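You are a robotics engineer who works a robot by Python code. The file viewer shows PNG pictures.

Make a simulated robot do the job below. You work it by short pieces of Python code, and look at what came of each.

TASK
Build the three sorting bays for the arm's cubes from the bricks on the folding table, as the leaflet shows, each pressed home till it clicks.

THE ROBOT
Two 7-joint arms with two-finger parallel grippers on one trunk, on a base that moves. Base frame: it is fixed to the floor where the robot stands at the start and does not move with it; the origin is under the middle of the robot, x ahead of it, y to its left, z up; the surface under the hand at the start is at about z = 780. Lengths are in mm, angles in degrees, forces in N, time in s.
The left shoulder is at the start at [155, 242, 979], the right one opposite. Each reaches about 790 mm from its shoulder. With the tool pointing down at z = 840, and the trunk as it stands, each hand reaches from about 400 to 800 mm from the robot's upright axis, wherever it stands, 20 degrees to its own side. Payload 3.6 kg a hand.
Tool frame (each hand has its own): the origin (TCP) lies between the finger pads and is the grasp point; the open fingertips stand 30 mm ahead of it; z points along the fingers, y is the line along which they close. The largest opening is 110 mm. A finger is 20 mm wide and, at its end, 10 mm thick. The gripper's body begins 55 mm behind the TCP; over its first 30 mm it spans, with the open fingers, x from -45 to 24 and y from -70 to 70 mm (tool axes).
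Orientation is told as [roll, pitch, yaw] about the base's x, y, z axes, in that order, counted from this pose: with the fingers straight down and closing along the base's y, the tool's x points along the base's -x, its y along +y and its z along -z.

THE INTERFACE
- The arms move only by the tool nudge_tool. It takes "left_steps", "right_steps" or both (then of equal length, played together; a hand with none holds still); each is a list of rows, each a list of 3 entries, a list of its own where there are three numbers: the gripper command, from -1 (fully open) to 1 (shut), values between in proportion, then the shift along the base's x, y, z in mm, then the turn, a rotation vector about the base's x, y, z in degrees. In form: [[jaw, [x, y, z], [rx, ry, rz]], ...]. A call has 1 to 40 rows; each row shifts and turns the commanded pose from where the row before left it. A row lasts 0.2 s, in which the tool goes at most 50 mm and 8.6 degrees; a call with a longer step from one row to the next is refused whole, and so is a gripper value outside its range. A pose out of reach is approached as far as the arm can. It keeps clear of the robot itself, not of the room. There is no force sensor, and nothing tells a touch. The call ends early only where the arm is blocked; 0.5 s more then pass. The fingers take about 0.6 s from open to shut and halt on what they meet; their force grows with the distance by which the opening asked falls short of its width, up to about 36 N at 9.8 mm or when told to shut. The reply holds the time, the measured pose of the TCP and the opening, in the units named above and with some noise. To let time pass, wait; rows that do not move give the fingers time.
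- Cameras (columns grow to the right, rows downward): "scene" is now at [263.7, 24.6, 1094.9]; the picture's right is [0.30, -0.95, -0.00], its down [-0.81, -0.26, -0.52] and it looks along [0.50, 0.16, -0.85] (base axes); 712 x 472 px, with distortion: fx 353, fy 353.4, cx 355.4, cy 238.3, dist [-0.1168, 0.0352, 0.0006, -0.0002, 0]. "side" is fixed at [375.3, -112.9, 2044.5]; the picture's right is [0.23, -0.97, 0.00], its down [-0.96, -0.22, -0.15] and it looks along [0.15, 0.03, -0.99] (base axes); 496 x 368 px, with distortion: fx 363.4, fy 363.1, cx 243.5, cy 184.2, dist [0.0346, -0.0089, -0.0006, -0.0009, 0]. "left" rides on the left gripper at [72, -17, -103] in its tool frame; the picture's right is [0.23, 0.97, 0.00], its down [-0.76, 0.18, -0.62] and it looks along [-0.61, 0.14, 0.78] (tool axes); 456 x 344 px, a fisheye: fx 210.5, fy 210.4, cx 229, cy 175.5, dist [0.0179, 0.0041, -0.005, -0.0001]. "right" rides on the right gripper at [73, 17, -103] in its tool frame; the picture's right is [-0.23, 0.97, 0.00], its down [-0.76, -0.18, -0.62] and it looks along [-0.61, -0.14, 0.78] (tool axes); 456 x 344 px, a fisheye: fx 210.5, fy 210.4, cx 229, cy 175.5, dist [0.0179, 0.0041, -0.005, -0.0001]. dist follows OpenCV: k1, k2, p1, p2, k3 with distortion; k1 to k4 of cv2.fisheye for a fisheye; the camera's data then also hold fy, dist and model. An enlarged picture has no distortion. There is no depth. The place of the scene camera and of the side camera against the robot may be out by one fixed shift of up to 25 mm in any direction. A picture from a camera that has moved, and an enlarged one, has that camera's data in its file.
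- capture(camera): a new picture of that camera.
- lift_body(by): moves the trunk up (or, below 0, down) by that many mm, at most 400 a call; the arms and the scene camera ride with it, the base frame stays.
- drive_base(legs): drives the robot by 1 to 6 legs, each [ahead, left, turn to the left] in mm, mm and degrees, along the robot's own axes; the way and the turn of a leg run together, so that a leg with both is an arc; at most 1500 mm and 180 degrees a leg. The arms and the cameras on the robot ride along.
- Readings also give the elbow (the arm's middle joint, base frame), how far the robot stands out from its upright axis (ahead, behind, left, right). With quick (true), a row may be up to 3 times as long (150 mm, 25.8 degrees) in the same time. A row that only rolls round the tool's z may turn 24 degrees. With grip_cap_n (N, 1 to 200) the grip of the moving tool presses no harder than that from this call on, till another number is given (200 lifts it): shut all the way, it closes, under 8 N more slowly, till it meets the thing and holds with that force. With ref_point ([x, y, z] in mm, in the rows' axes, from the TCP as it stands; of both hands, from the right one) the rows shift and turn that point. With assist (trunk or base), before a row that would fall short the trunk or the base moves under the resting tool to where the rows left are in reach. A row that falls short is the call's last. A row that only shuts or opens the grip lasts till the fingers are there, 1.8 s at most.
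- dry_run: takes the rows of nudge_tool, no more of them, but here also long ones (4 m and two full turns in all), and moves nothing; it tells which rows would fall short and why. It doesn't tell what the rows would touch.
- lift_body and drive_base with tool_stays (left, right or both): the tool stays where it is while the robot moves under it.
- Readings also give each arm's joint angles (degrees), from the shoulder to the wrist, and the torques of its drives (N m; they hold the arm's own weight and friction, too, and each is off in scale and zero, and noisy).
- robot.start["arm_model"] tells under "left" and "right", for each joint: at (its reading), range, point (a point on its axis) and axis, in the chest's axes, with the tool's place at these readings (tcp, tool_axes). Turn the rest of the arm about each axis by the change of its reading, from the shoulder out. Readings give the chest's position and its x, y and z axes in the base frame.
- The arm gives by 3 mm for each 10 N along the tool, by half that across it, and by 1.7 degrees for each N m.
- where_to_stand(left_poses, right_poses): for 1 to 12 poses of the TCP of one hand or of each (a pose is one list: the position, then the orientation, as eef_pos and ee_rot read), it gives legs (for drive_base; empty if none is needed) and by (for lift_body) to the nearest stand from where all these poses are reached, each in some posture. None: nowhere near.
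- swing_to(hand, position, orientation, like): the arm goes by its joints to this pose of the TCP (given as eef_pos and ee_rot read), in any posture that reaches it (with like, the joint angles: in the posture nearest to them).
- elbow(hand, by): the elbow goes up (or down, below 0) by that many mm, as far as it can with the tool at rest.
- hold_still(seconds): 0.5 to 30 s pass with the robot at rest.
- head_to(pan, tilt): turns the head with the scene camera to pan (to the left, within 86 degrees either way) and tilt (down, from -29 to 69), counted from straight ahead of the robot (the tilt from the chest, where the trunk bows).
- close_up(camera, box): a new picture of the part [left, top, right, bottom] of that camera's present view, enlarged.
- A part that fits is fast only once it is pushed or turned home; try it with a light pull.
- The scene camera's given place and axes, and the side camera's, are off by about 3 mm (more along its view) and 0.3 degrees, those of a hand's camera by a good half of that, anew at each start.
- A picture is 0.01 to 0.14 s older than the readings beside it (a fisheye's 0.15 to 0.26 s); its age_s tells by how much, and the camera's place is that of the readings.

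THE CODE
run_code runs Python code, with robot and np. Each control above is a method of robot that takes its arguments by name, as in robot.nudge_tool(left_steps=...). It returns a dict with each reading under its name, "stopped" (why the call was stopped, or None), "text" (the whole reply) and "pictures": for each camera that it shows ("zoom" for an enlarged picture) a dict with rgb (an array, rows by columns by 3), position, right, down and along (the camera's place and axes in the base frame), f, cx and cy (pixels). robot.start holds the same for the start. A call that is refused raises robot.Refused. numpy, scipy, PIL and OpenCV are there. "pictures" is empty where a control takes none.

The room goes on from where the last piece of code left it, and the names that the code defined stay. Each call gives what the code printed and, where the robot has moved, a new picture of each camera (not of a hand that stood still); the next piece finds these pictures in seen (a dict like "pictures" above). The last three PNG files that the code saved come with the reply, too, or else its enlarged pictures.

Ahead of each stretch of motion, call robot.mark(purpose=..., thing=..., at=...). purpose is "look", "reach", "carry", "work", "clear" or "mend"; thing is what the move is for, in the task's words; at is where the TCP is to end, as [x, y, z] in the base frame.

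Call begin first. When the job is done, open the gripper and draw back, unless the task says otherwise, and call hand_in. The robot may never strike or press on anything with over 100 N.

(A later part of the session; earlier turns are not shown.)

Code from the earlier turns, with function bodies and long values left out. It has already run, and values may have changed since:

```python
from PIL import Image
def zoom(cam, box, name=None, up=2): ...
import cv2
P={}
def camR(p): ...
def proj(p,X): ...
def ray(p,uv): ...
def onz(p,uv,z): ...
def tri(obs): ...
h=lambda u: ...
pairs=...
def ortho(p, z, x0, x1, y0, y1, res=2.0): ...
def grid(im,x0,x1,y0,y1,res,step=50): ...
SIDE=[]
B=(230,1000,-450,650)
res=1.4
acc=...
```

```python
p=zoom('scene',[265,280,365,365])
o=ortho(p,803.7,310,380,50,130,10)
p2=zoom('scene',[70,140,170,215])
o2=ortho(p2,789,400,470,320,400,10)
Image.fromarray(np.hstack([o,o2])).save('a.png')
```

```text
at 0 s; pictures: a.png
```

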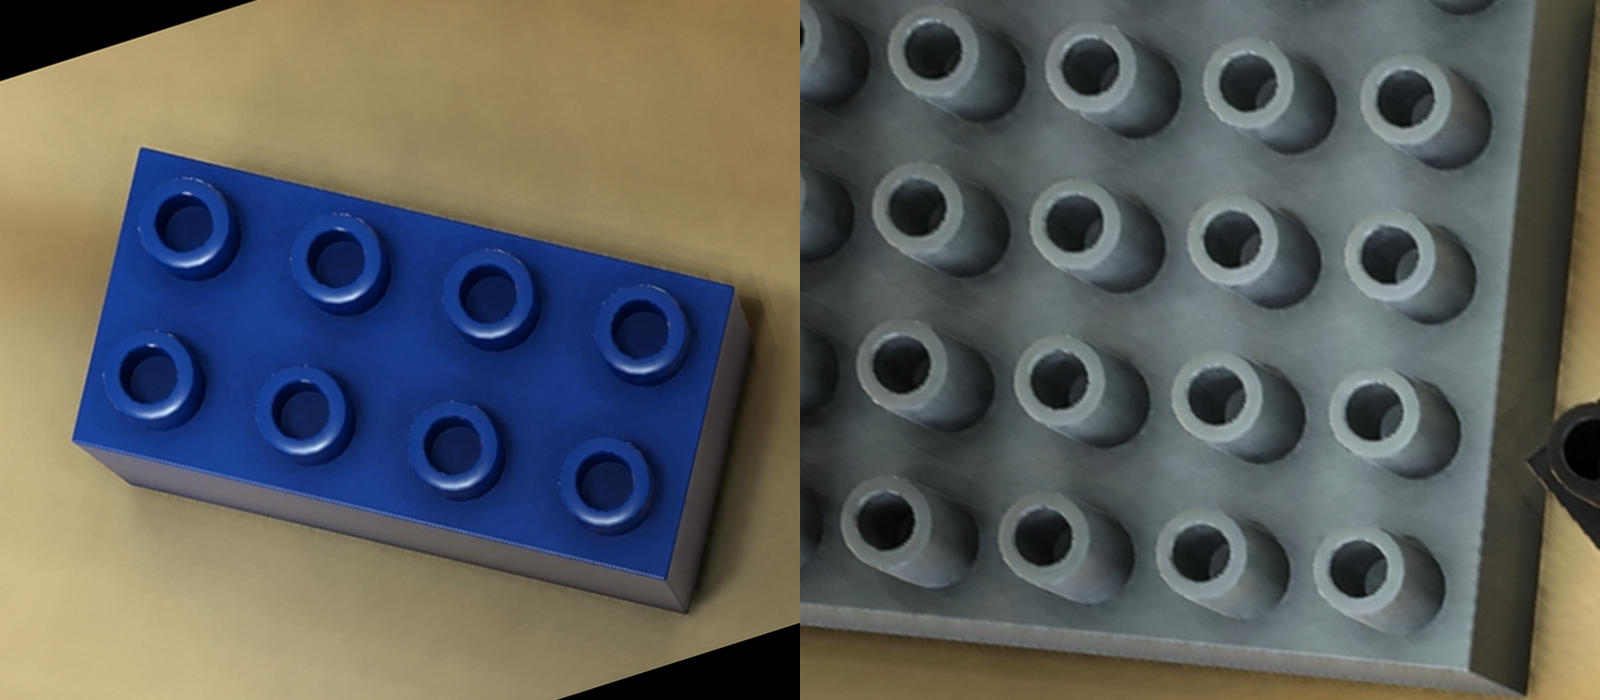

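```python
lib=r'''
import numpy as np, cv2
from PIL import Image
from scipy.spatial.transform import Rotation as Rot
from scipy.optimize import least_squares, minimize
from scipy import ndimage as ndi
S=16.0; HB=19.2; HS=4.5
RAW={k:{kk:vv for kk,vv in v.items() if kk!='rgb'} for k,v in robot.start['pictures'].items()}
SIZE={'scene':(712,472),'side':(496,368),'left':(456,344),'right':(456,344)}
def projraw(cam,p,X):
    q=RAW[cam]; c=(np.asarray(X,float)-p['position'])@camR(p).T
    x,y,z=c[...,0],c[...,1],c[...,2]; k=q['dist']
    if q['model']=='fisheye':
        r=np.hypot(x,y)+1e-9; th=np.arctan2(r,z)
        td=th*(1+k[0]*th**2+k[1]*th**4+k[2]*th**6+k[3]*th**8)
        a,b=td*x/r,td*y/r
    else:
        x=x/z;y=y/z;r2=x*x+y*y; g=1+k[0]*r2+k[1]*r2*r2+k[4]*r2**3
        a=x*g+2*k[2]*x*y+k[3]*(r2+2*x*x); b=y*g+k[2]*(r2+2*y*y)+2*k[3]*x*y
    return np.stack([q['f']*a+q['cx'],q['fy']*b+q['cy']],-1)
def Rz(a): 
    a=np.radians(a); return np.array([[np.cos(a),-np.sin(a),0],[np.sin(a),np.cos(a),0],[0,0,1.]])
def studs_local(n,m,slope=False,s=None):
    s=s or S
    # local x along n; slope: studs on the -x row, slope falls to +x
    g=[((i-(n-1)/2)*s,(j-(m-1)/2)*s,0) for i in range(n) for j in range(m)]
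    g=np.array(g,float)
    if slope: g=g[g[:,0]<0]
    return g
def ringkern(res,r,sig=0.3):
    n=int((r+3*sig)*res)+1; yy,xx=np.mgrid[-n:n+1,-n:n+1]/res; rr=np.hypot(xx,yy)+1e-9
    w=np.exp(-0.5*((rr-r)/sig)**2); w/=w.sum()
    return (w*xx/rr).astype(np.float32),(w*yy/rr).astype(np.float32)
def plane_img(p,C,R,hx,hy,res):
    # columns: local x, rows: local y
    nx,ny=int(hx*res),int(hy*res)
    yy,xx=np.mgrid[-ny:ny+1,-nx:nx+1]/res
    X=C+xx[...,None]*R[:,0]+yy[...,None]*R[:,1]
    uv=proj(p,X).astype(np.float32)
    im=cv2.remap(p['rgb'],uv[...,0],uv[...,1],cv2.INTER_CUBIC,borderMode=cv2.BORDER_REPLICATE)
    H,W=p['rgb'].shape[:2]
    ok=(uv[...,0]>1)&(uv[...,0]<W-2)&(uv[...,1]>1)&(uv[...,1]<H-2)
    return im,ok,nx,ny
def ringscore(im,res):
    g=np.sqrt(im.astype(np.float32).sum(-1)/3+2)
    g=cv2.GaussianBlur(g,(0,0),0.2*res)
    gx=cv2.Sobel(g,cv2.CV_32F,1,0,ksize=3)/8*res; gy=cv2.Sobel(g,cv2.CV_32F,0,1,ksize=3)/8*res
    m=np.hypot(gx,gy); d=m+0.35*np.percentile(m,85)+0.05; gx/=d; gy/=d
    kx,ky=ringkern(res,2.95); a=cv2.filter2D(gx,-1,kx)+cv2.filter2D(gy,-1,ky)
    kx,ky=ringkern(res,4.65); b=cv2.filter2D(gx,-1,kx)+cv2.filter2D(gy,-1,ky)
    return a-0.5*b
def detect(p,C,R,loc,search=12,res=5,thr=0.25,angs=(0,),tol=1.2):
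    hx=np.abs(loc[:,0]).max()+search+10; hy=np.abs(loc[:,1]).max()+search+10
    im,ok,nx,ny=plane_img(p,C,R,hx,hy,res)
    sc=ringscore(im,res)*cv2.erode(ok.astype(np.uint8),np.ones((int(6*res),)*2,np.uint8))
    scm=ndi.maximum_filter(np.maximum(sc,0)**2,3)
    n=int(search*res); best=None
    for a in angs:
        l2=loc@Rz(a).T; T=np.zeros((2*n+1,2*n+1))
        for l in l2:
            cx,cy=int(round(l[0]*res))+nx,int(round(l[1]*res))+ny
            t=scm[max(cy-n,0):cy+n+1,max(cx-n,0):cx+n+1]
            if t.shape==T.shape: T+=t
        i,j=np.unravel_index(T.argmax(),T.shape)
        if best is None or T.max()>best[0]: best=(T.max(),l2+np.array([(j-n)/res,(i-n)/res,0]))
    out=[]; w=int(tol*res)
    for k,l in enumerate(best[1]):
        cx,cy=int(round(l[0]*res))+nx,int(round(l[1]*res))+ny
        t=sc[cy-w:cy+w+1,cx-w:cx+w+1]
        if t.shape!=(2*w+1,2*w+1): continue
        i,j=np.unravel_index(t.argmax(),t.shape)
        if t.max()<thr or i in(0,2*w) or j in (0,2*w): continue
        dx=0.5*(t[i,j-1]-t[i,j+1])/(t[i,j-1]-2*t[i,j]+t[i,j+1]); dy=0.5*(t[i-1,j]-t[i+1,j])/(t[i-1,j]-2*t[i,j]+t[i+1,j])
        X=C+R[:,0]*(cx-w+j+dx-nx)/res+R[:,1]*(cy-w+i+dy-ny)/res
        out.append((k,proj(p,X),float(t.max())))
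    return out
def zoom_at(cam,pcam,X,margin=8):
    uv=projraw(cam,pcam,X); W,H=SIZE[cam]
    l,t=uv.min(0)-margin; r,b=uv.max(0)+margin
    cx,cy=(l+r)/2,(t+b)/2; w=max(r-l,W/6); hh=max(b-t,H/6)
    box=[int(max(cx-w/2,0)),int(max(cy-hh/2,0)),int(min(cx+w/2,W)),int(min(cy+hh/2,H))]
    if box[2]-box[0]<20 or box[3]-box[1]<20: return None
    p=robot.close_up(camera=cam,box=box)['pictures']['zoom']; p['cam']=cam
    return p
def show(ims,name,cols=4,w=400):
    t=[]
    for im in ims:
        s=w/max(im.shape[:2]); im=cv2.resize(im,None,fx=s,fy=s,interpolation=cv2.INTER_AREA if s<1 else cv2.INTER_CUBIC)
        t.append(im)
    hh=max(i.shape[0] for i in t)
    t=[np.pad(i,((0,hh-i.shape[0]),(0,max(w-i.shape[1],0)),(0,0)))[:,:w] for i in t]
    while len(t)%cols: t.append(np.zeros_like(t[0]))
    Image.fromarray(np.vstack([np.hstack(t[i:i+cols]) for i in range(0,len(t),cols)])).save(name)
def mark_det(p,det,label=''):
    im=p['rgb'].copy()
    for k,uv,s in det: cv2.circle(im,(int(uv[0]*8),int(uv[1]*8)),20,(255,0,255),-1,cv2.LINE_AA,3)
    cv2.putText(im,label,(5,30),0,1,(255,255,0),2); return im
'''
exec(lib)
mp=lambda c,r:np.array([1000-r/1.4,650-c/1.4])
def mk(n,a,b,m=2,slope=False):
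    A,B_=mp(*a),mp(*b); c=(A+B_)/2; d=B_-A
    yaw=np.degrees(np.arctan2(d[1],d[0]))
    return dict(n=n,m=m,slope=slope,x=c[0],y=c[1],yaw=yaw)
mid=lambda a,b:((a[0]+b[0])/2,(a[1]+b[1])/2)
BR={}
BR['W6a']=mk(6,mid((495,91),(517,86)),mid((527,198),(548,193)))
BR['W4a']=mk(4,(359,4),mid((374,70),(394,61)))
BR['Y']=mk(3,mid((287,111),(307,121)),mid((267,150),(287,160)))
BR['G']=mk(4,mid((375,177),(396,182)),mid((358,242),(379,247)))
BR['B1']=mk(4,(208,606),(275,606))
BR['K1']=mk(4,mid((187,754),(199,772)),mid((242,716),(254,734)))
BR['K2']=mk(4,mid((565,650),(587,653)),mid((554,717),(576,720)))
BR['K3']=mk(4,mid((489,815),(504,832)),mid((539,770),(554,787)))
BR['K4']=mk(4,mid((655,763),(675,772)),mid((628,825),(649,833)))
BR['W6b']=mk(6,mid((765,663),(770,685)),mid((874,638),(879,660)))
BR['B2']=mk(4,mid((764,899),(759,921)),mid((829,914),(824,936)))
BR['R']=mk(3,mid((1122,397),(1142,387)),mid((1141,436),(1161,426)))
BR['B3']=mk(4,(1190,218),(1257,220))
BR['W4b']=mk(4,(1355,165),(1422,178))
BR['O1']=mk(2,(286.5,227.5),(281.5,249),slope=True)
BR['O2']=mk(2,(835.5,803),(813,802),slope=True)
BR['O3']=mk(2,(945.5,891.5),(966,900.5),slope=True)
BR['W6c']=dict(n=6,m=2,slope=False,x=504,y=-120,yaw=-13)
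BR['B4']=dict(n=4,m=2,slope=False,x=450,y=-70,yaw=-13)
a=onz(P['l_plate'],h((323,143)),803.7);b=onz(P['l_plate'],h((319,188)),803.7);print(a,b)
d=(b-a)[:2]/np.linalg.norm((b-a)[:2]); nrm=np.array([-d[1],d[0]]); c=(a+b)[:2]/2+8*nrm+np.array([10,-5])
BR['O4']=dict(n=2,m=2,slope=True,x=c[0],y=c[1],yaw=np.degrees(np.arctan2(nrm[1],nrm[0])))
pc=[onz({**robot.start['pictures']['side']},proj(robot.start['pictures']['side'],np.r_[mp(*q),803.7]),789) for q in [(371,439),(483,449),(334,813),(445,822)]]
c=np.mean(pc,0); d=pc[0]+pc[1]-pc[2]-pc[3]
BR['PL']=dict(n=18,m=6,slope=False,x=c[0],y=c[1],yaw=np.degrees(np.arctan2(d[1],d[0])))
for k,b in BR.items(): b['z']=789 if k=='PL' else 803.7; print(k,{q:round(float(v),1) for q,v in b.items()})
def studs_w(b): return np.array([b['x'],b['y'],b['z']])+studs_local(b['n'],b['m'],b['slope'])@Rz(b['yaw']).T
OBS=[]; ims={}
for cam in ['side','scene']:
    ims[cam]=[]
    for k,b in BR.items():
        X=studs_w(b); p=zoom_at(cam,RAW[cam],X,margin=14)
        if p is None: continue
        det=detect(p,np.array([b['x'],b['y'],b['z']]),Rz(b['yaw']),studs_local(b['n'],b['m'],b['slope']),search=5 if cam=='side' and k not in('O4','B4','W6c') else 11,angs=(0,) if k=='PL' else (-4,-2,0,2,4))
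        OBS.append((cam,k,p,det)); ims[cam].append(mark_det(p,det,k))
    show(ims[cam],cam+'.png',cols=5,w=320)
```

```text
[337.59034624 295.6019681  803.7       ] [352.38842679 301.81230927 803.7       ]
W6a {'n': 6.0, 'm': 2.0, 'slope': 0.0, 'x': 898.6, 'y': 277.3, 'yaw': -163.6, 'z': 803.7}
W4a {'n': 4.0, 'm': 2.0, 'slope': 0.0, 'x': 975.2, 'y': 384.6, 'yaw': -157.9, 'z': 803.7}
Y {'n': 3.0, 'm': 2.0, 'slope': 0.0, 'x': 903.2, 'y': 445.0, 'yaw': 152.9, 'z': 803.7}
G {'n': 4.0, 'm': 2.0, 'slope': 0.0, 'x': 848.6, 'y': 380.7, 'yaw': 165.3, 'z': 803.7}
B1 {'n': 4.0, 'm': 2.0, 'slope': 0.0, 'x': 567.1, 'y': 477.5, 'yaw': -90.0, 'z': 803.7}
K1 {'n': 4.0, 'm': 2.0, 'slope': 0.0, 'x': 468.6, 'y': 492.5, 'yaw': -55.4, 'z': 803.7}
K2 {'n': 4.0, 'm': 2.0, 'slope': 0.0, 'x': 510.7, 'y': 242.5, 'yaw': 170.7, 'z': 803.7}
K3 {'n': 4.0, 'm': 2.0, 'slope': 0.0, 'x': 427.9, 'y': 277.5, 'yaw': -48.0, 'z': 803.7}
K4 {'n': 4.0, 'm': 2.0, 'slope': 0.0, 'x': 429.8, 'y': 184.5, 'yaw': 156.7, 'z': 803.7}
W6b {'n': 6.0, 'm': 2.0, 'slope': 0.0, 'x': 527.5, 'y': 62.9, 'yaw': -77.1, 'z': 803.7}
B2 {'n': 4.0, 'm': 2.0, 'slope': 0.0, 'x': 344.6, 'y': 82.9, 'yaw': -103.0, 'z': 803.7}
R {'n': 3.0, 'm': 2.0, 'slope': 0.0, 'x': 706.1, 'y': -165.4, 'yaw': -154.0, 'z': 803.7}
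B3 {'n': 4.0, 'm': 2.0, 'slope': 0.0, 'x': 843.6, 'y': -223.9, 'yaw': -91.7, 'z': 803.7}
W4b {'n': 4.0, 'm': 2.0, 'slope': 0.0, 'x': 877.5, 'y': -341.8, 'yaw': -101.0, 'z': 803.7}
O1 {'n': 2.0, 'm': 2.0, 'slope': 1.0, 'x': 829.8, 'y': 447.1, 'yaw': 166.9, 'z': 803.7}
O2 {'n': 2.0, 'm': 2.0, 'slope': 1.0, 'x': 426.8, 'y': 61.2, 'yaw': 87.5, 'z': 803.7}
O3 {'n': 2.0, 'm': 2.0, 'slope': 1.0, 'x': 360.0, 'y': -32.7, 'yaw': -113.7, 'z': 803.7}
W6c {'n': 6.0, 'm': 2.0, 'slope': 0.0, 'x': 504.0, 'y': -120.0, 'yaw': -13.0, 'z': 803.7}
B4 {'n': 4.0, 'm': 2.0, 'slope': 0.0, 'x': 450.0, 'y': -70.0, 'yaw': -13.0, 'z': 803.7}
O4 {'n': 2.0, 'm': 2.0, 'slope': 1.0, 'x': 351.9, 'y': 301.1, 'yaw': 112.8, 'z': 803.7}
PL {'n': 18.0, 'm': 6.0, 'slope': 0.0, 'x': 551.5, 'y': 364.0, 'yaw': -5.7, 'z': 789.0}
at 0 s; pictures: side.png, scene.png
```

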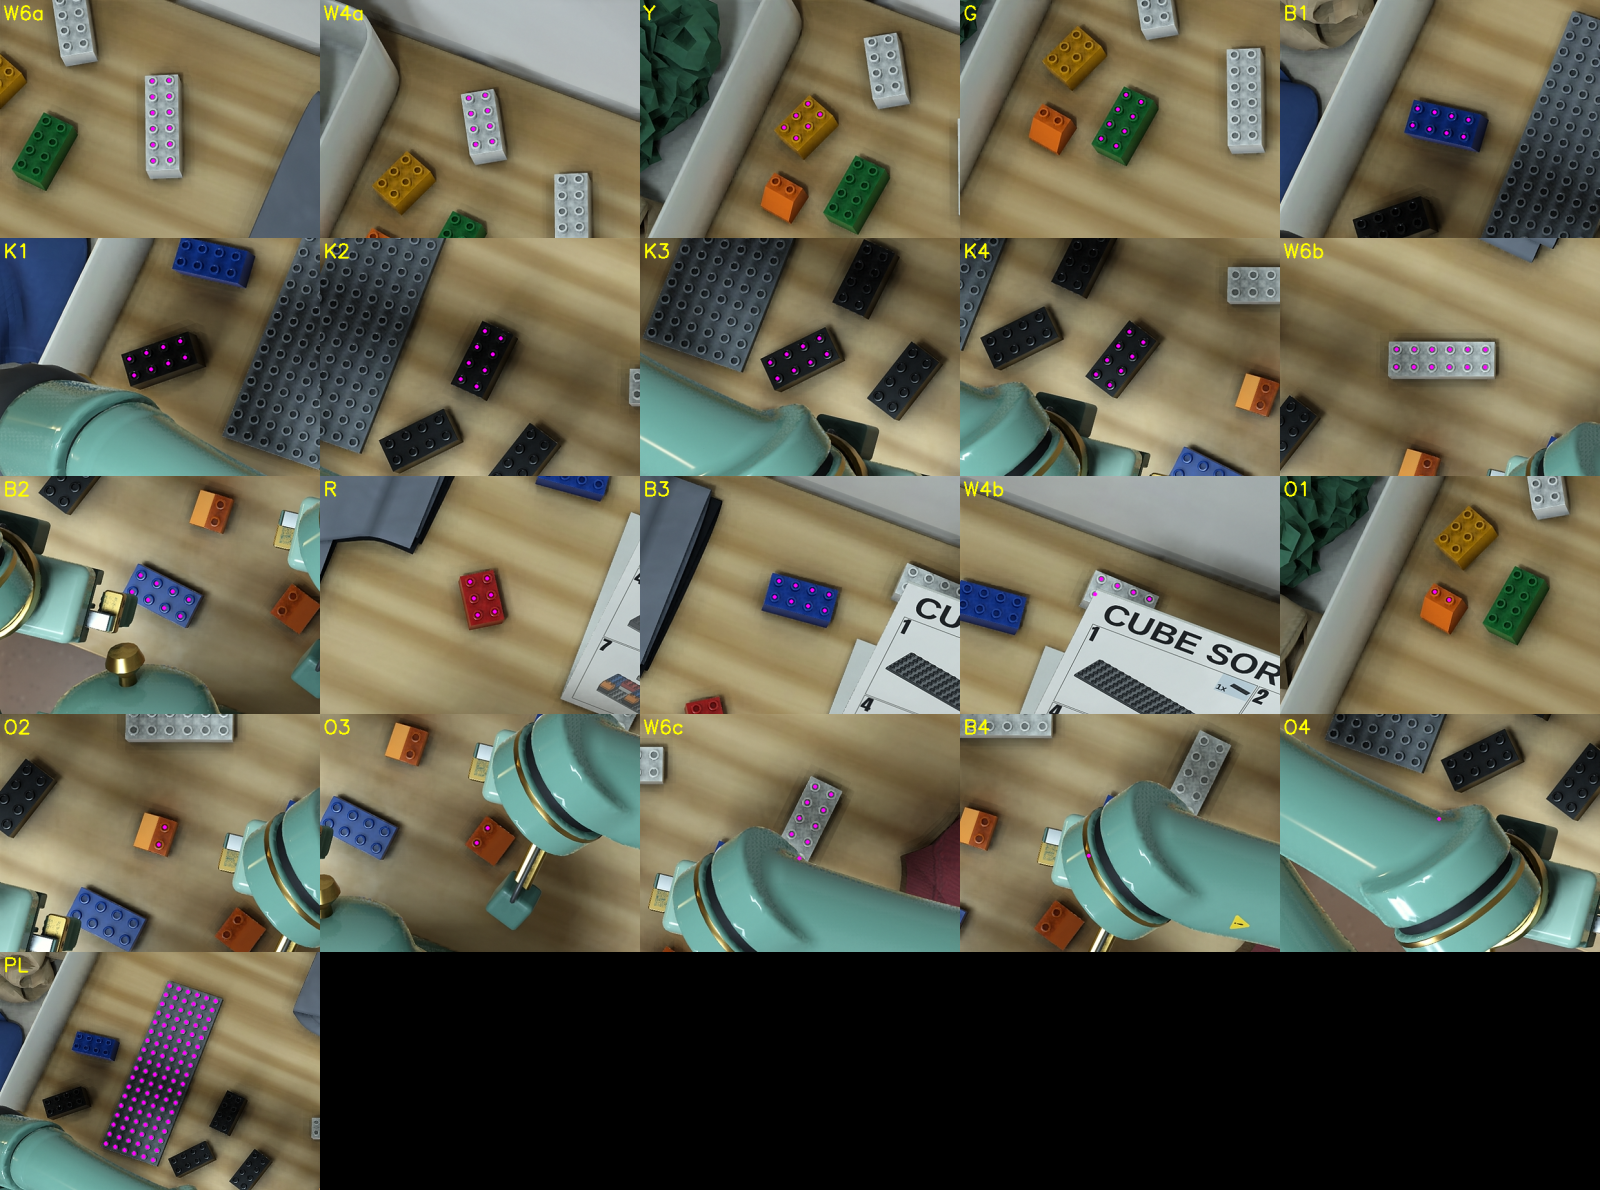

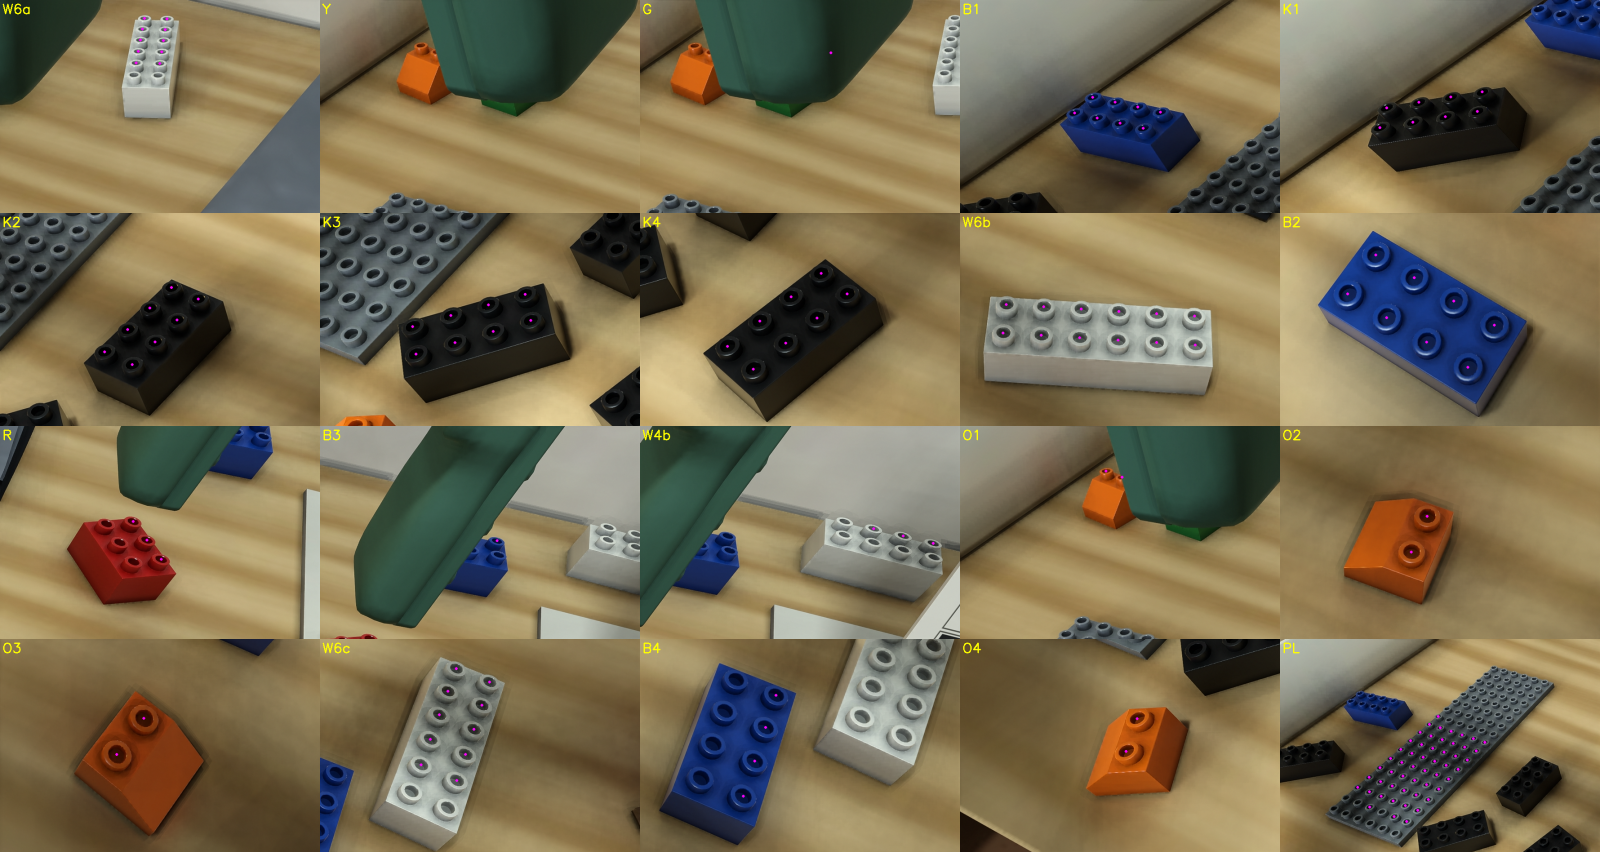

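```python
CORR={c:np.zeros(6) for c in RAW}   # camera-frame shift (mm) and rotation (deg); side/scene shift in base frame
def corr(p,cam=None,c=None):
    cam=cam or p['cam']; c=CORR[cam] if c is None else c
    R=camR(p); R2=Rot.from_rotvec(np.radians(c[3:])).as_matrix()@R
    pos=p['position']+(c[:3] if cam in('side','scene') else c[:3]@R)
    return {**p,'position':pos,'right':R2[0],'down':R2[1],'along':R2[2]}
BR['B4'].update(x=447,y=-58); BR['W6c'].update(x=504,y=-110)
BR['W6c'].update(x=510,y=-120)
good={'side':[k for k in BR if k not in('B4','O4','W6c')],'scene':['B1','K1','K2','K3','K4','W6b','B2','O2','O3','O4']}
O1_=[o for o in OBS if o[1] in good[o[0]]]
for cam,ks in [('left',['B2','O2','O3','O4','K1','K2','K3','K4','W6b','B4','PL']),('right',['B2','O2','O3','O4','K2','K3','K4','W6c','B4','PL','B1'])]:
    for k in ks:
        b=BR[k]; p=zoom_at(cam,RAW[cam],studs_w(b)+[-10,4,0],margin=10)
        det=detect(p,np.array([b['x']-11,b['y']+4,b['z']]),Rz(b['yaw']),studs_local(b['n'],b['m'],b['slope']),search=7,angs=(0,) if k=='PL' else (-4,-2,0,2,4))
        OBS.append((cam,k,p,det))
        if k in('B2','O2','O3','K4','K3'): O1_.append(OBS[-1])
def ba(O,freeS=False,verbose=True):
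    global S
    keys=sorted({o[1] for o in O if len(o[3])>=2}); O=[o for o in O if len(o[3])>=2]
    cams=list(RAW)
    x0=np.r_[np.concatenate([CORR[c] for c in cams]),np.concatenate([[BR[k]['x'],BR[k]['y'],BR[k]['yaw']] for k in keys]),BR['B2']['z'],BR['PL']['z'],S]
    def f(x,split=False):
        C={c:x[6*i:6*i+6] for i,c in enumerate(cams)}; res=[]
        for cam,k,p,det in O:
            i=24+3*keys.index(k); b=BR[k]
            X=np.array([x[i],x[i+1],x[-2] if k=='PL' else x[-3]])+studs_local(b['n'],b['m'],b['slope'],x[-1])@Rz(x[i+2]).T
            q=corr(p,cam,C[cam]); idx=[d[0] for d in det]; uv=np.array([d[1] for d in det])
            dist=np.linalg.norm(X[idx]-q['position'],axis=1)
            rr=np.cross(ray(q,uv),X[idx]-q['position'])
            res.append((rr/(0.25 if cam=='side' else 0.15)).ravel())
        if split: return res
        pr=[C[c][:3]/1.8 for c in('left','right')]+[C[c][3:]/0.17 for c in('left','right')]+[C[c][3:]/0.3 for c in('side','scene')]+[(C['side'][:3]-C['scene'][:3])/5,C['side'][:3]/20,[(x[-1]-16)/(0.3 if freeS else 1e-4)]]
        r=np.concatenate(res); r=np.sign(r)*np.sqrt(2*np.log1p(r*r/2))
        return np.concatenate([r]+[np.ravel(q) for q in pr])
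    s=least_squares(f,x0,x_scale=1.0,max_nfev=60); x=s.x
    for i,c in enumerate(cams): CORR[c]=x[6*i:6*i+6].copy()
    for j,k in enumerate(keys): BR[k].update(x=x[24+3*j],y=x[25+3*j],yaw=x[26+3*j])
    for k in BR: BR[k]['z']=x[-2] if k=='PL' else x[-3]
    if verbose:
        print({c:np.round(v,2) for c,v in CORR.items()},'z',x[-3:],'cost',s.cost)
        print(' '.join(f"{o[0]}:{o[1]}:{len(o[3])}:{np.sqrt(np.mean(r**2)):.1f}" for o,r in zip(O,f(x,True))))
    return x
old={k:dict(b) for k,b in BR.items()}
for k,b in BR.items(): b['x']-=11; b['y']+=4
CORR['side'][:2]=CORR['scene'][:2]=(-11,4)
x=ba(O1_)
```

```text
{'scene': array([-13.34,  -1.01,   8.37,   0.05,  -0.21,   0.1 ]), 'right': array([ 0.  , -1.63, -0.36, -0.43,  0.06,  0.36]), 'left': array([-0.68,  1.55,  0.35,  0.22,  0.14, -0.21]), 'side': array([-1.061e+01, -9.900e-01,  5.800e+00, -5.000e-02,  2.800e-01,
       -1.000e-02])} z [804.17456494 790.90078439  15.99999998] cost 361.7083416634616
side:W6a:12:0.1 side:W4a:8:0.1 side:Y:6:0.1 side:G:8:0.1 side:B1:8:0.1 side:K1:8:0.2 side:K2:8:0.4 side:K3:8:0.1 side:K4:8:0.1 side:W6b:12:0.2 side:B2:8:0.4 side:R:6:0.1 side:B3:8:0.1 side:W4b:5:0.1 side:O1:2:0.1 side:O2:2:0.2 side:O3:2:0.3 side:PL:108:0.2 scene:B1:8:0.2 scene:K1:8:0.5 scene:K2:8:0.3 scene:K3:8:0.2 scene:K4:8:0.3 scene:W6b:12:0.1 scene:B2:8:0.1 scene:O2:2:0.2 scene:O3:2:0.1 scene:O4:2:0.1 left:B2:8:0.2 left:O2:2:0.4 left:O3:2:0.2 left:K3:8:0.2 left:K4:8:0.2 right:B2:8:31.0 right:O2:2:29.4 right:O3:2:27.0 right:K3:6:34.0 right:K4:8:35.0
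at 0 s; pictures: 106_zoom.png, 107_zoom.png, 108_zoom.png
```

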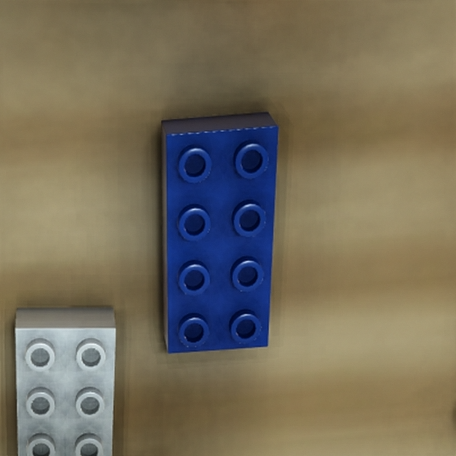

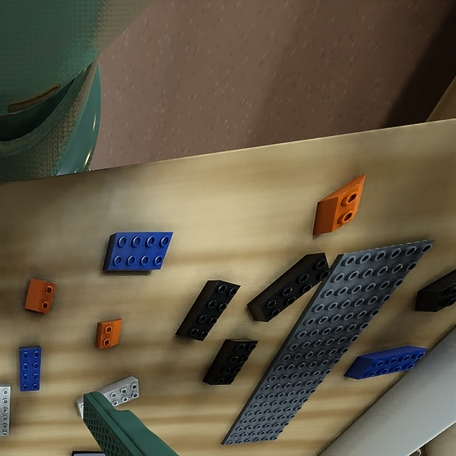

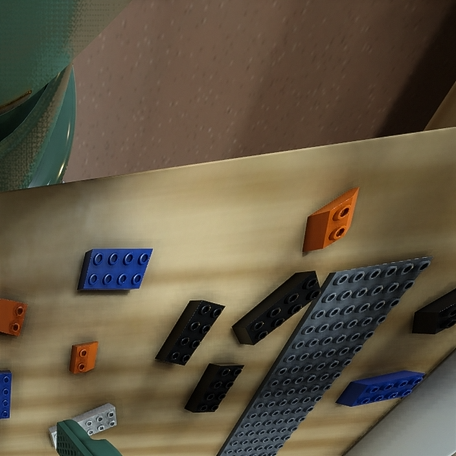

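```python
import inspect
def ba(O,freeS=False,verbose=True,cs=(30,5,1.5)):
    keys=sorted({o[1] for o in O if len(o[3])>=2}); O=[o for o in O if len(o[3])>=2]
    cams=list(RAW)
    x=np.r_[np.concatenate([CORR[c] for c in cams]),np.concatenate([[BR[k]['x'],BR[k]['y'],BR[k]['yaw']] for k in keys]),BR['B2']['z'],BR['PL']['z'],S]
    def f(x,cc=1.5,split=False):
        C={c:x[6*i:6*i+6] for i,c in enumerate(cams)}; res=[]
        for cam,k,p,det in O:
            i=24+3*keys.index(k); b=BR[k]
            X=np.array([x[i],x[i+1],x[-2] if k=='PL' else x[-3]])+studs_local(b['n'],b['m'],b['slope'],x[-1])@Rz(x[i+2]).T
            q=corr(p,cam,C[cam]); idx=[d[0] for d in det]; uv=np.array([d[1] for d in det])
            rr=np.cross(ray(q,uv),X[idx]-q['position'])
            res.append((rr/0.1).ravel())
        if split: return res
        pr=[C[c][:3]/1.8 for c in('left','right')]+[C[c][3:]/0.2 for c in('left','right')]+[C[c][3:]/0.3 for c in('side','scene')]+[(C['side'][:3]-C['scene'][:3])/5,C['side'][:3]/20,[(x[-1]-16)/(0.3 if freeS else 1e-4)]]
        r=np.concatenate(res); r=np.sign(r)*cc*np.sqrt(np.log1p((r/cc)**2))
        return np.concatenate([r]+[np.ravel(q) for q in pr])
    for cc in cs:
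        s=least_squares(f,x,args=(cc,),max_nfev=15); x=s.x
    for i,c in enumerate(cams): CORR[c]=x[6*i:6*i+6].copy()
    for j,k in enumerate(keys): BR[k].update(x=x[24+3*j],y=x[25+3*j],yaw=x[26+3*j])
    for k in BR: BR[k]['z']=x[-2] if k=='PL' else x[-3]
    if verbose:
        print({c:np.round(v,2).tolist() for c,v in CORR.items()},'z',x[-3:],'cost',s.cost)
        print(' '.join(f"{o[0]}:{o[1]}:{len(o[3])}:{0.1*np.sqrt(3*np.mean(r**2)):.2f}" for o,r in zip(O,f(x,split=True))))
    return x
x=ba(O1_)
show([mark_det(o[2],o[3],o[1]) for o in OBS if o[0]=='right'],'a.png')
```

```text
{'scene': [-15.36, -0.92, 8.68, 0.06, -0.12, 0.26], 'right': [-0.01, -0.05, 1.38, -0.06, 0.09, -0.09], 'left': [0.36, 0.19, -1.21, 0.19, 0.08, -0.05], 'side': [-11.58, -0.46, 6.15, -0.02, 0.31, 0.17]} z [804.37707456 791.05780422  15.99999991] cost 237.63342241160305
side:W6a:12:0.03 side:W4a:8:0.04 side:Y:6:0.02 side:G:8:0.03 side:B1:8:0.05 side:K1:8:0.07 side:K2:8:0.12 side:K3:8:0.05 side:K4:8:0.04 side:W6b:12:0.06 side:B2:8:0.13 side:R:6:0.05 side:B3:8:0.05 side:W4b:5:0.06 side:O1:2:0.03 side:O2:2:0.05 side:O3:2:0.11 side:PL:108:0.08 scene:B1:8:0.06 scene:K1:8:0.14 scene:K2:8:0.11 scene:K3:8:0.05 scene:K4:8:0.07 scene:W6b:12:0.05 scene:B2:8:0.06 scene:O2:2:0.08 scene:O3:2:0.05 scene:O4:2:0.02 left:B2:8:0.05 left:O2:2:0.07 left:O3:2:0.05 left:K3:8:0.05 left:K4:8:0.05 right:B2:8:0.03 right:O2:2:0.06 right:O3:2:0.05 right:K3:6:14.37 right:K4:8:0.04
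at 0 s; pictures: a.png
```

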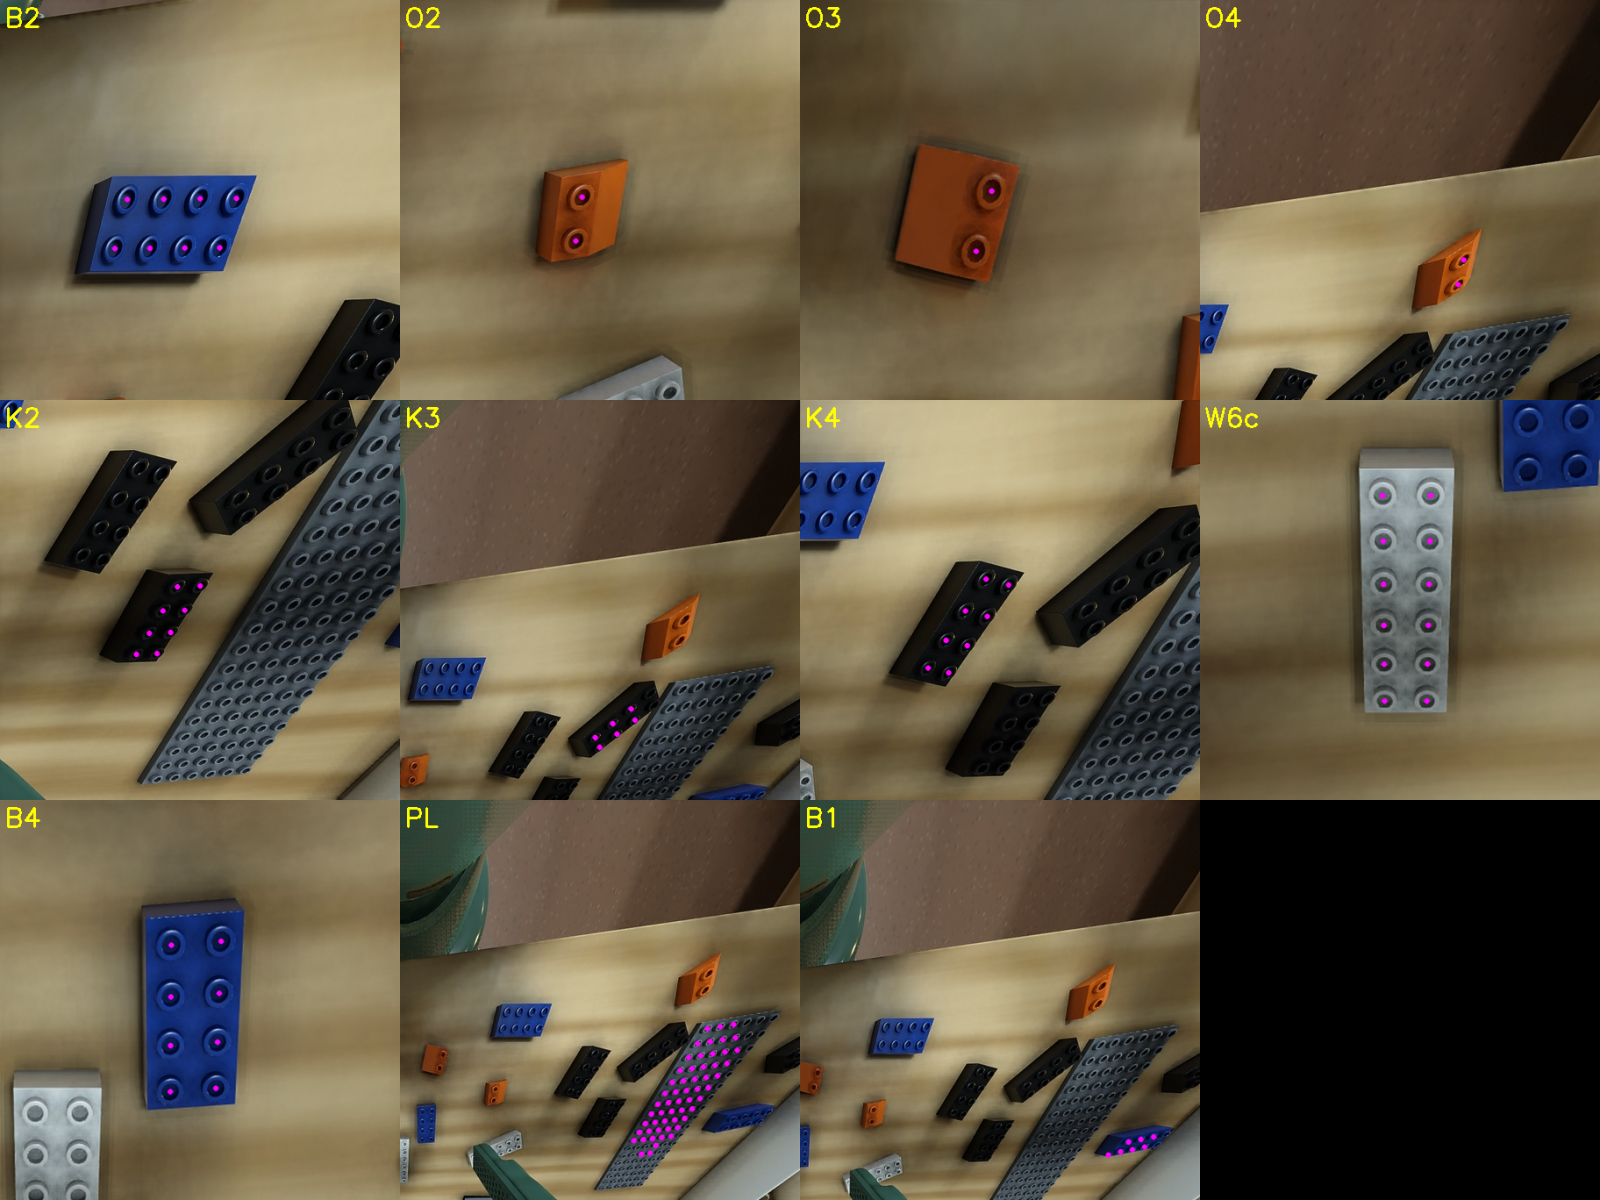

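```python
def C3(b): return np.array([b['x'],b['y'],b['z']])
def loc(b): return studs_local(b['n'],b['m'],b['slope'])
x=ba([o for o in O1_ if not(o[0]=='right' and o[1]=='K3')]+[o for o in OBS if o[0]=='right' and o[1] in('B4','W6c')],verbose=False)
OB2=[]
for cam,k,p,det in OBS:
    if cam=='side' and k in('B4','O4'): continue
    if cam=='scene' and k in('Y','G','B3'): continue
    b=BR[k]; d=detect(corr(p),C3(b),Rz(b['yaw']),loc(b),search=2,thr=0.35,tol=0.8)
    OB2.append((cam,k,p,d))
x=ba(OB2,freeS=True,cs=(3,1.5))
x=ba(OB2,cs=(1.5,))
for k,b in BR.items(): print(k,[round(float(b[q]),2) for q in('x','y','z','yaw')])
def box_edges(b,ztop,hh,shr=0.1):
    a,c=b['n']*S/2-shr,b['m']*S/2-shr
    V=np.array([[sx*a,sy*c,z] for z in(0,-hh) for sx,sy in((-1,-1),(1,-1),(1,1),(-1,1))])@Rz(b['yaw']).T+[b['x'],b['y'],ztop]
    return V
def drawbox(im,p,V,up=1,col=(255,0,255)):
    uv=(proj(p,V)+0.5)*up-0.5
    for i in range(8): cv2.circle(im,tuple(int(v*8) for v in uv[i]),12,col,-1,cv2.LINE_AA,3)
ims=[]
for k,hh in(('W6b',19.2),('K4',19.2),('PL',6.0),('B1',19.2)):
    b=BR[k]
    p=corr([o[2] for o in OBS if o[0]=='scene' and o[1]==k][0]) if k!='PL' else corr(p2,'scene')
    im=p['rgb'].copy(); drawbox(im,p,box_edges(b,b['z']-4.5,hh)); ims.append(im)
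show(ims,'a.png',cols=2,w=800)
```

```text
{'scene': [-15.33, -1.02, 9.16, 0.04, -0.16, 0.23], 'right': [0.99, -0.31, 0.54, -0.04, 0.14, -0.04], 'left': [-0.89, 0.16, -0.75, 0.16, 0.06, -0.04], 'side': [-12.81, 3.69, -1.01, 0.0, 0.16, 0.17]} z [807.83881927 794.99371541  15.84458383] cost 297.4891334080489
side:W6a:12:0.06 side:W4a:8:0.05 side:Y:6:0.03 side:G:8:0.03 side:B1:8:0.07 side:K1:8:0.11 side:K2:8:0.25 side:K3:8:0.08 side:K4:8:0.05 side:W6b:12:0.06 side:B2:6:0.10 side:R:6:0.06 side:B3:8:0.03 side:W4b:5:0.10 side:O1:2:0.10 side:O2:2:0.11 side:O3:2:0.17 side:W6c:8:0.10 side:PL:108:0.09 scene:W6a:12:0.06 scene:B1:8:0.05 scene:K1:8:0.14 scene:K2:8:0.05 scene:K3:8:0.05 scene:K4:8:0.07 scene:W6b:12:0.09 scene:B2:8:0.07 scene:R:6:0.04 scene:W4b:8:0.07 scene:O1:2:0.24 scene:O2:2:0.07 scene:O3:2:0.09 scene:W6c:12:0.07 scene:B4:8:0.06 scene:O4:2:0.10 scene:PL:108:0.06 left:B2:8:0.10 left:O2:2:0.04 left:O3:2:0.08 left:O4:2:0.06 left:K1:8:0.23 left:K2:8:0.14 left:K3:8:0.05 left:K4:8:0.08 left:W6b:12:0.05 left:B4:7:0.07 left:PL:73:0.10 right:B2:8:0.04 right:O2:2:0.11 right:O3:2:0.02 right:O4:2:0.07 right:K2:8:0.10 right:K3:8:0.12 right:K4:8:0.05 right:W6c:12:0.09 right:B4:8:0.09 right:PL:108:0.16 right:B1:8:0.12
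{'scene': [-15.74, -0.93, 8.45, 0.04, -0.16, 0.23], 'right': [0.19, -0.06, 1.11, -0.04, 0.14, -0.04], 'left': [0.09, 0.2, -1.01, 0.16, 0.06, -0.04], 'side': [-12.15, 2.42, 7.46, 0.0, 0.16, 0.17]} z [804.23011538 791.25845853  15.9999997 ] cost 299.82464522155794
side:W6a:12:0.06 side:W4a:8:0.05 side:Y:6:0.03 side:G:8:0.03 side:B1:8:0.07 side:K1:8:0.11 side:K2:8:0.25 side:K3:8:0.08 side:K4:8:0.06 side:W6b:12:0.06 side:B2:6:0.10 side:R:6:0.06 side:B3:8:0.03 side:W4b:5:0.10 side:O1:2:0.10 side:O2:2:0.11 side:O3:2:0.18 side:W6c:8:0.10 side:PL:108:0.09 scene:W6a:12:0.06 scene:B1:8:0.05 scene:K1:8:0.15 scene:K2:8:0.05 scene:K3:8:0.05 scene:K4:8:0.07 scene:W6b:12:0.09 scene:B2:8:0.07 scene:R:6:0.04 scene:W4b:8:0.07 scene:O1:2:0.24 scene:O2:2:0.07 scene:O3:2:0.09 scene:W6c:12:0.07 scene:B4:8:0.06 scene:O4:2:0.10 scene:PL:108:0.06 left:B2:8:0.11 left:O2:2:0.04 left:O3:2:0.08 left:O4:2:0.06 left:K1:8:0.24 left:K2:8:0.14 left:K3:8:0.05 left:K4:8:0.09 left:W6b:12:0.05 left:B4:7:0.07 left:PL:73:0.10 right:B2:8:0.04 right:O2:2:0.11 right:O3:2:0.02 right:O4:2:0.07 right:K2:8:0.10 right:K3:8:0.12 right:K4:8:0.05 right:W6c:12:0.09 right:B4:8:0.09 right:PL:108:0.16 right:B1:8:0.13
W6a [887.89, 287.49, 804.23, -164.31]
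W4a [965.2, 396.93, 804.23, -156.48]
Y [892.08, 455.99, 804.23, 151.36]
G [837.73, 391.2, 804.23, 166.93]
B1 [553.34, 487.56, 804.23, -89.43]
K1 [454.33, 505.6, 804.23, -56.79]
K2 [497.7, 251.96, 804.23, 168.77]
K3 [413.98, 287.54, 804.23, -49.88]
K4 [416.59, 193.24, 804.23, 156.57]
W6b [515.43, 70.34, 804.23, -76.84]
B2 [331.24, 90.29, 804.23, -102.93]
R [695.77, -159.43, 804.23, -155.06]
B3 [834.2, -217.46, 804.23, -92.58]
W4b [868.65, -335.72, 804.23, -100.55]
O1 [818.58, 458.52, 804.23, 163.16]
O2 [413.69, 67.5, 804.23, 85.48]
O3 [347.25, -27.14, 804.23, -113.42]
W6c [496.74, -114.36, 804.23, -13.05]
B4 [436.62, -53.04, 804.23, -9.06]
O4 [343.38, 306.93, 804.23, 111.3]
PL [538.45, 374.11, 791.26, -5.51]
at 0 s; pictures: a.png
```

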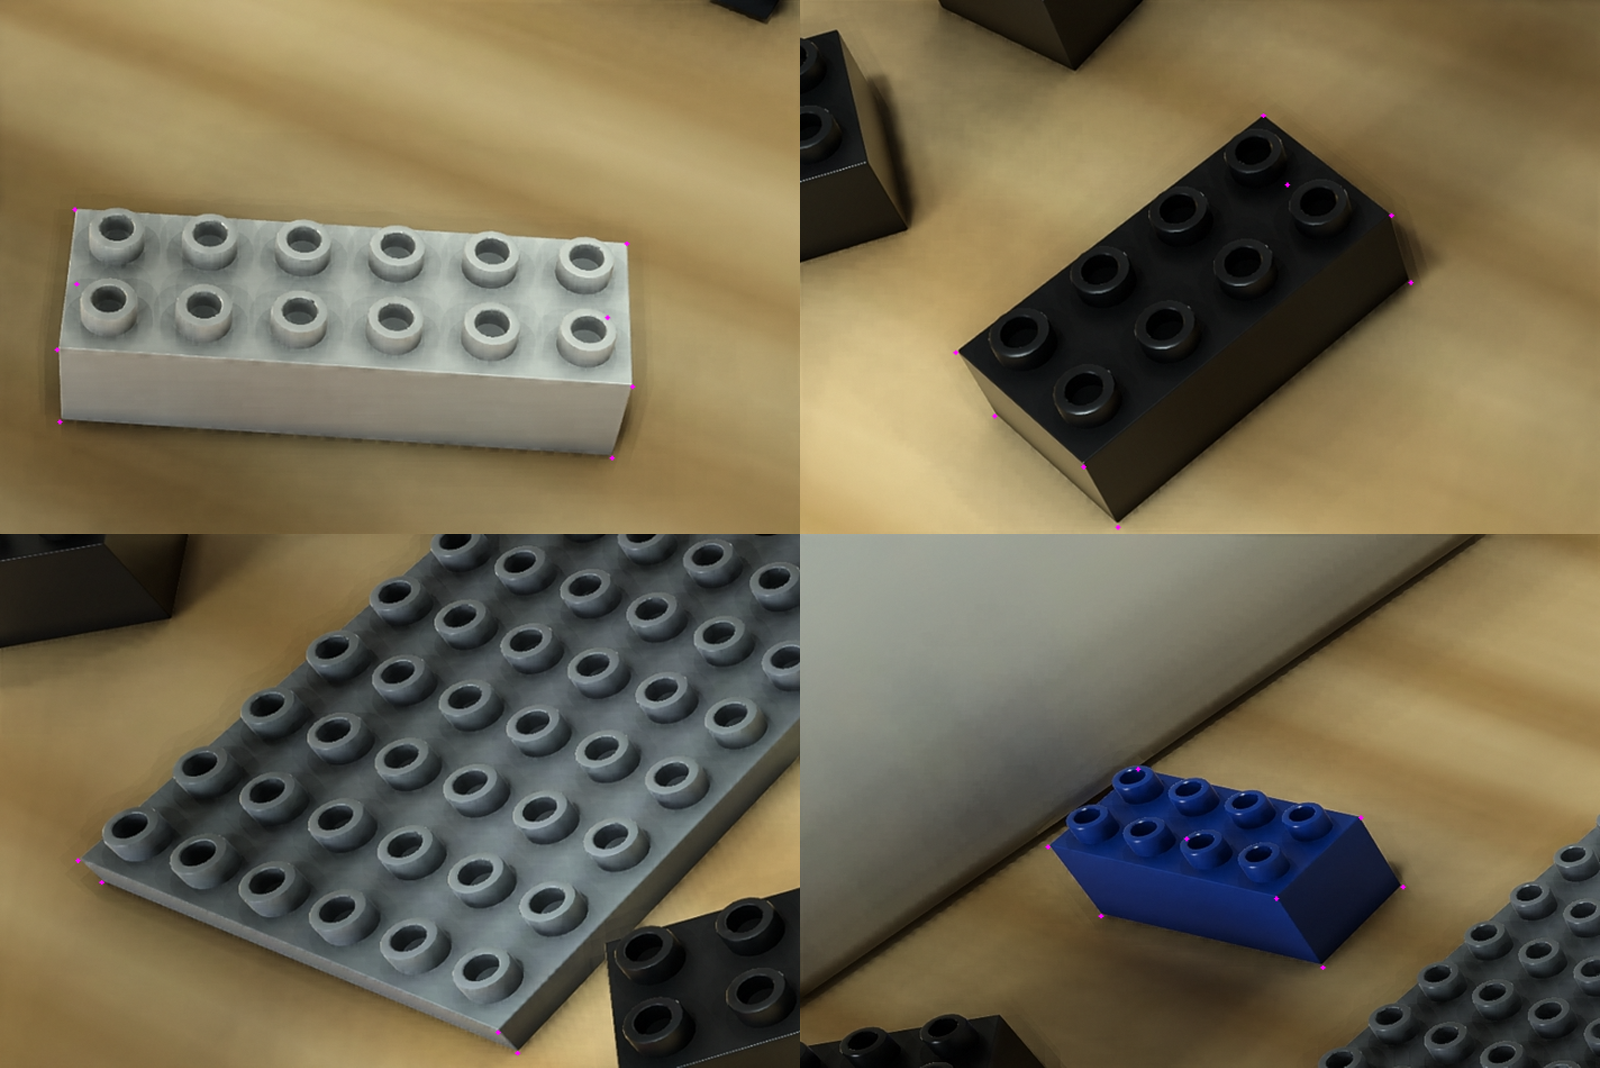

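```python
P['sd_tray']=zoom('side',[0,0,240,200],'a.png')
P['sc_tray']=zoom('scene',[0,0,260,200],'b.png')
P['sc_leaf']=zoom('scene',[540,20,712,240],'c.png')
```

```text
at 0 s; pictures: a.png, b.png, c.png
```

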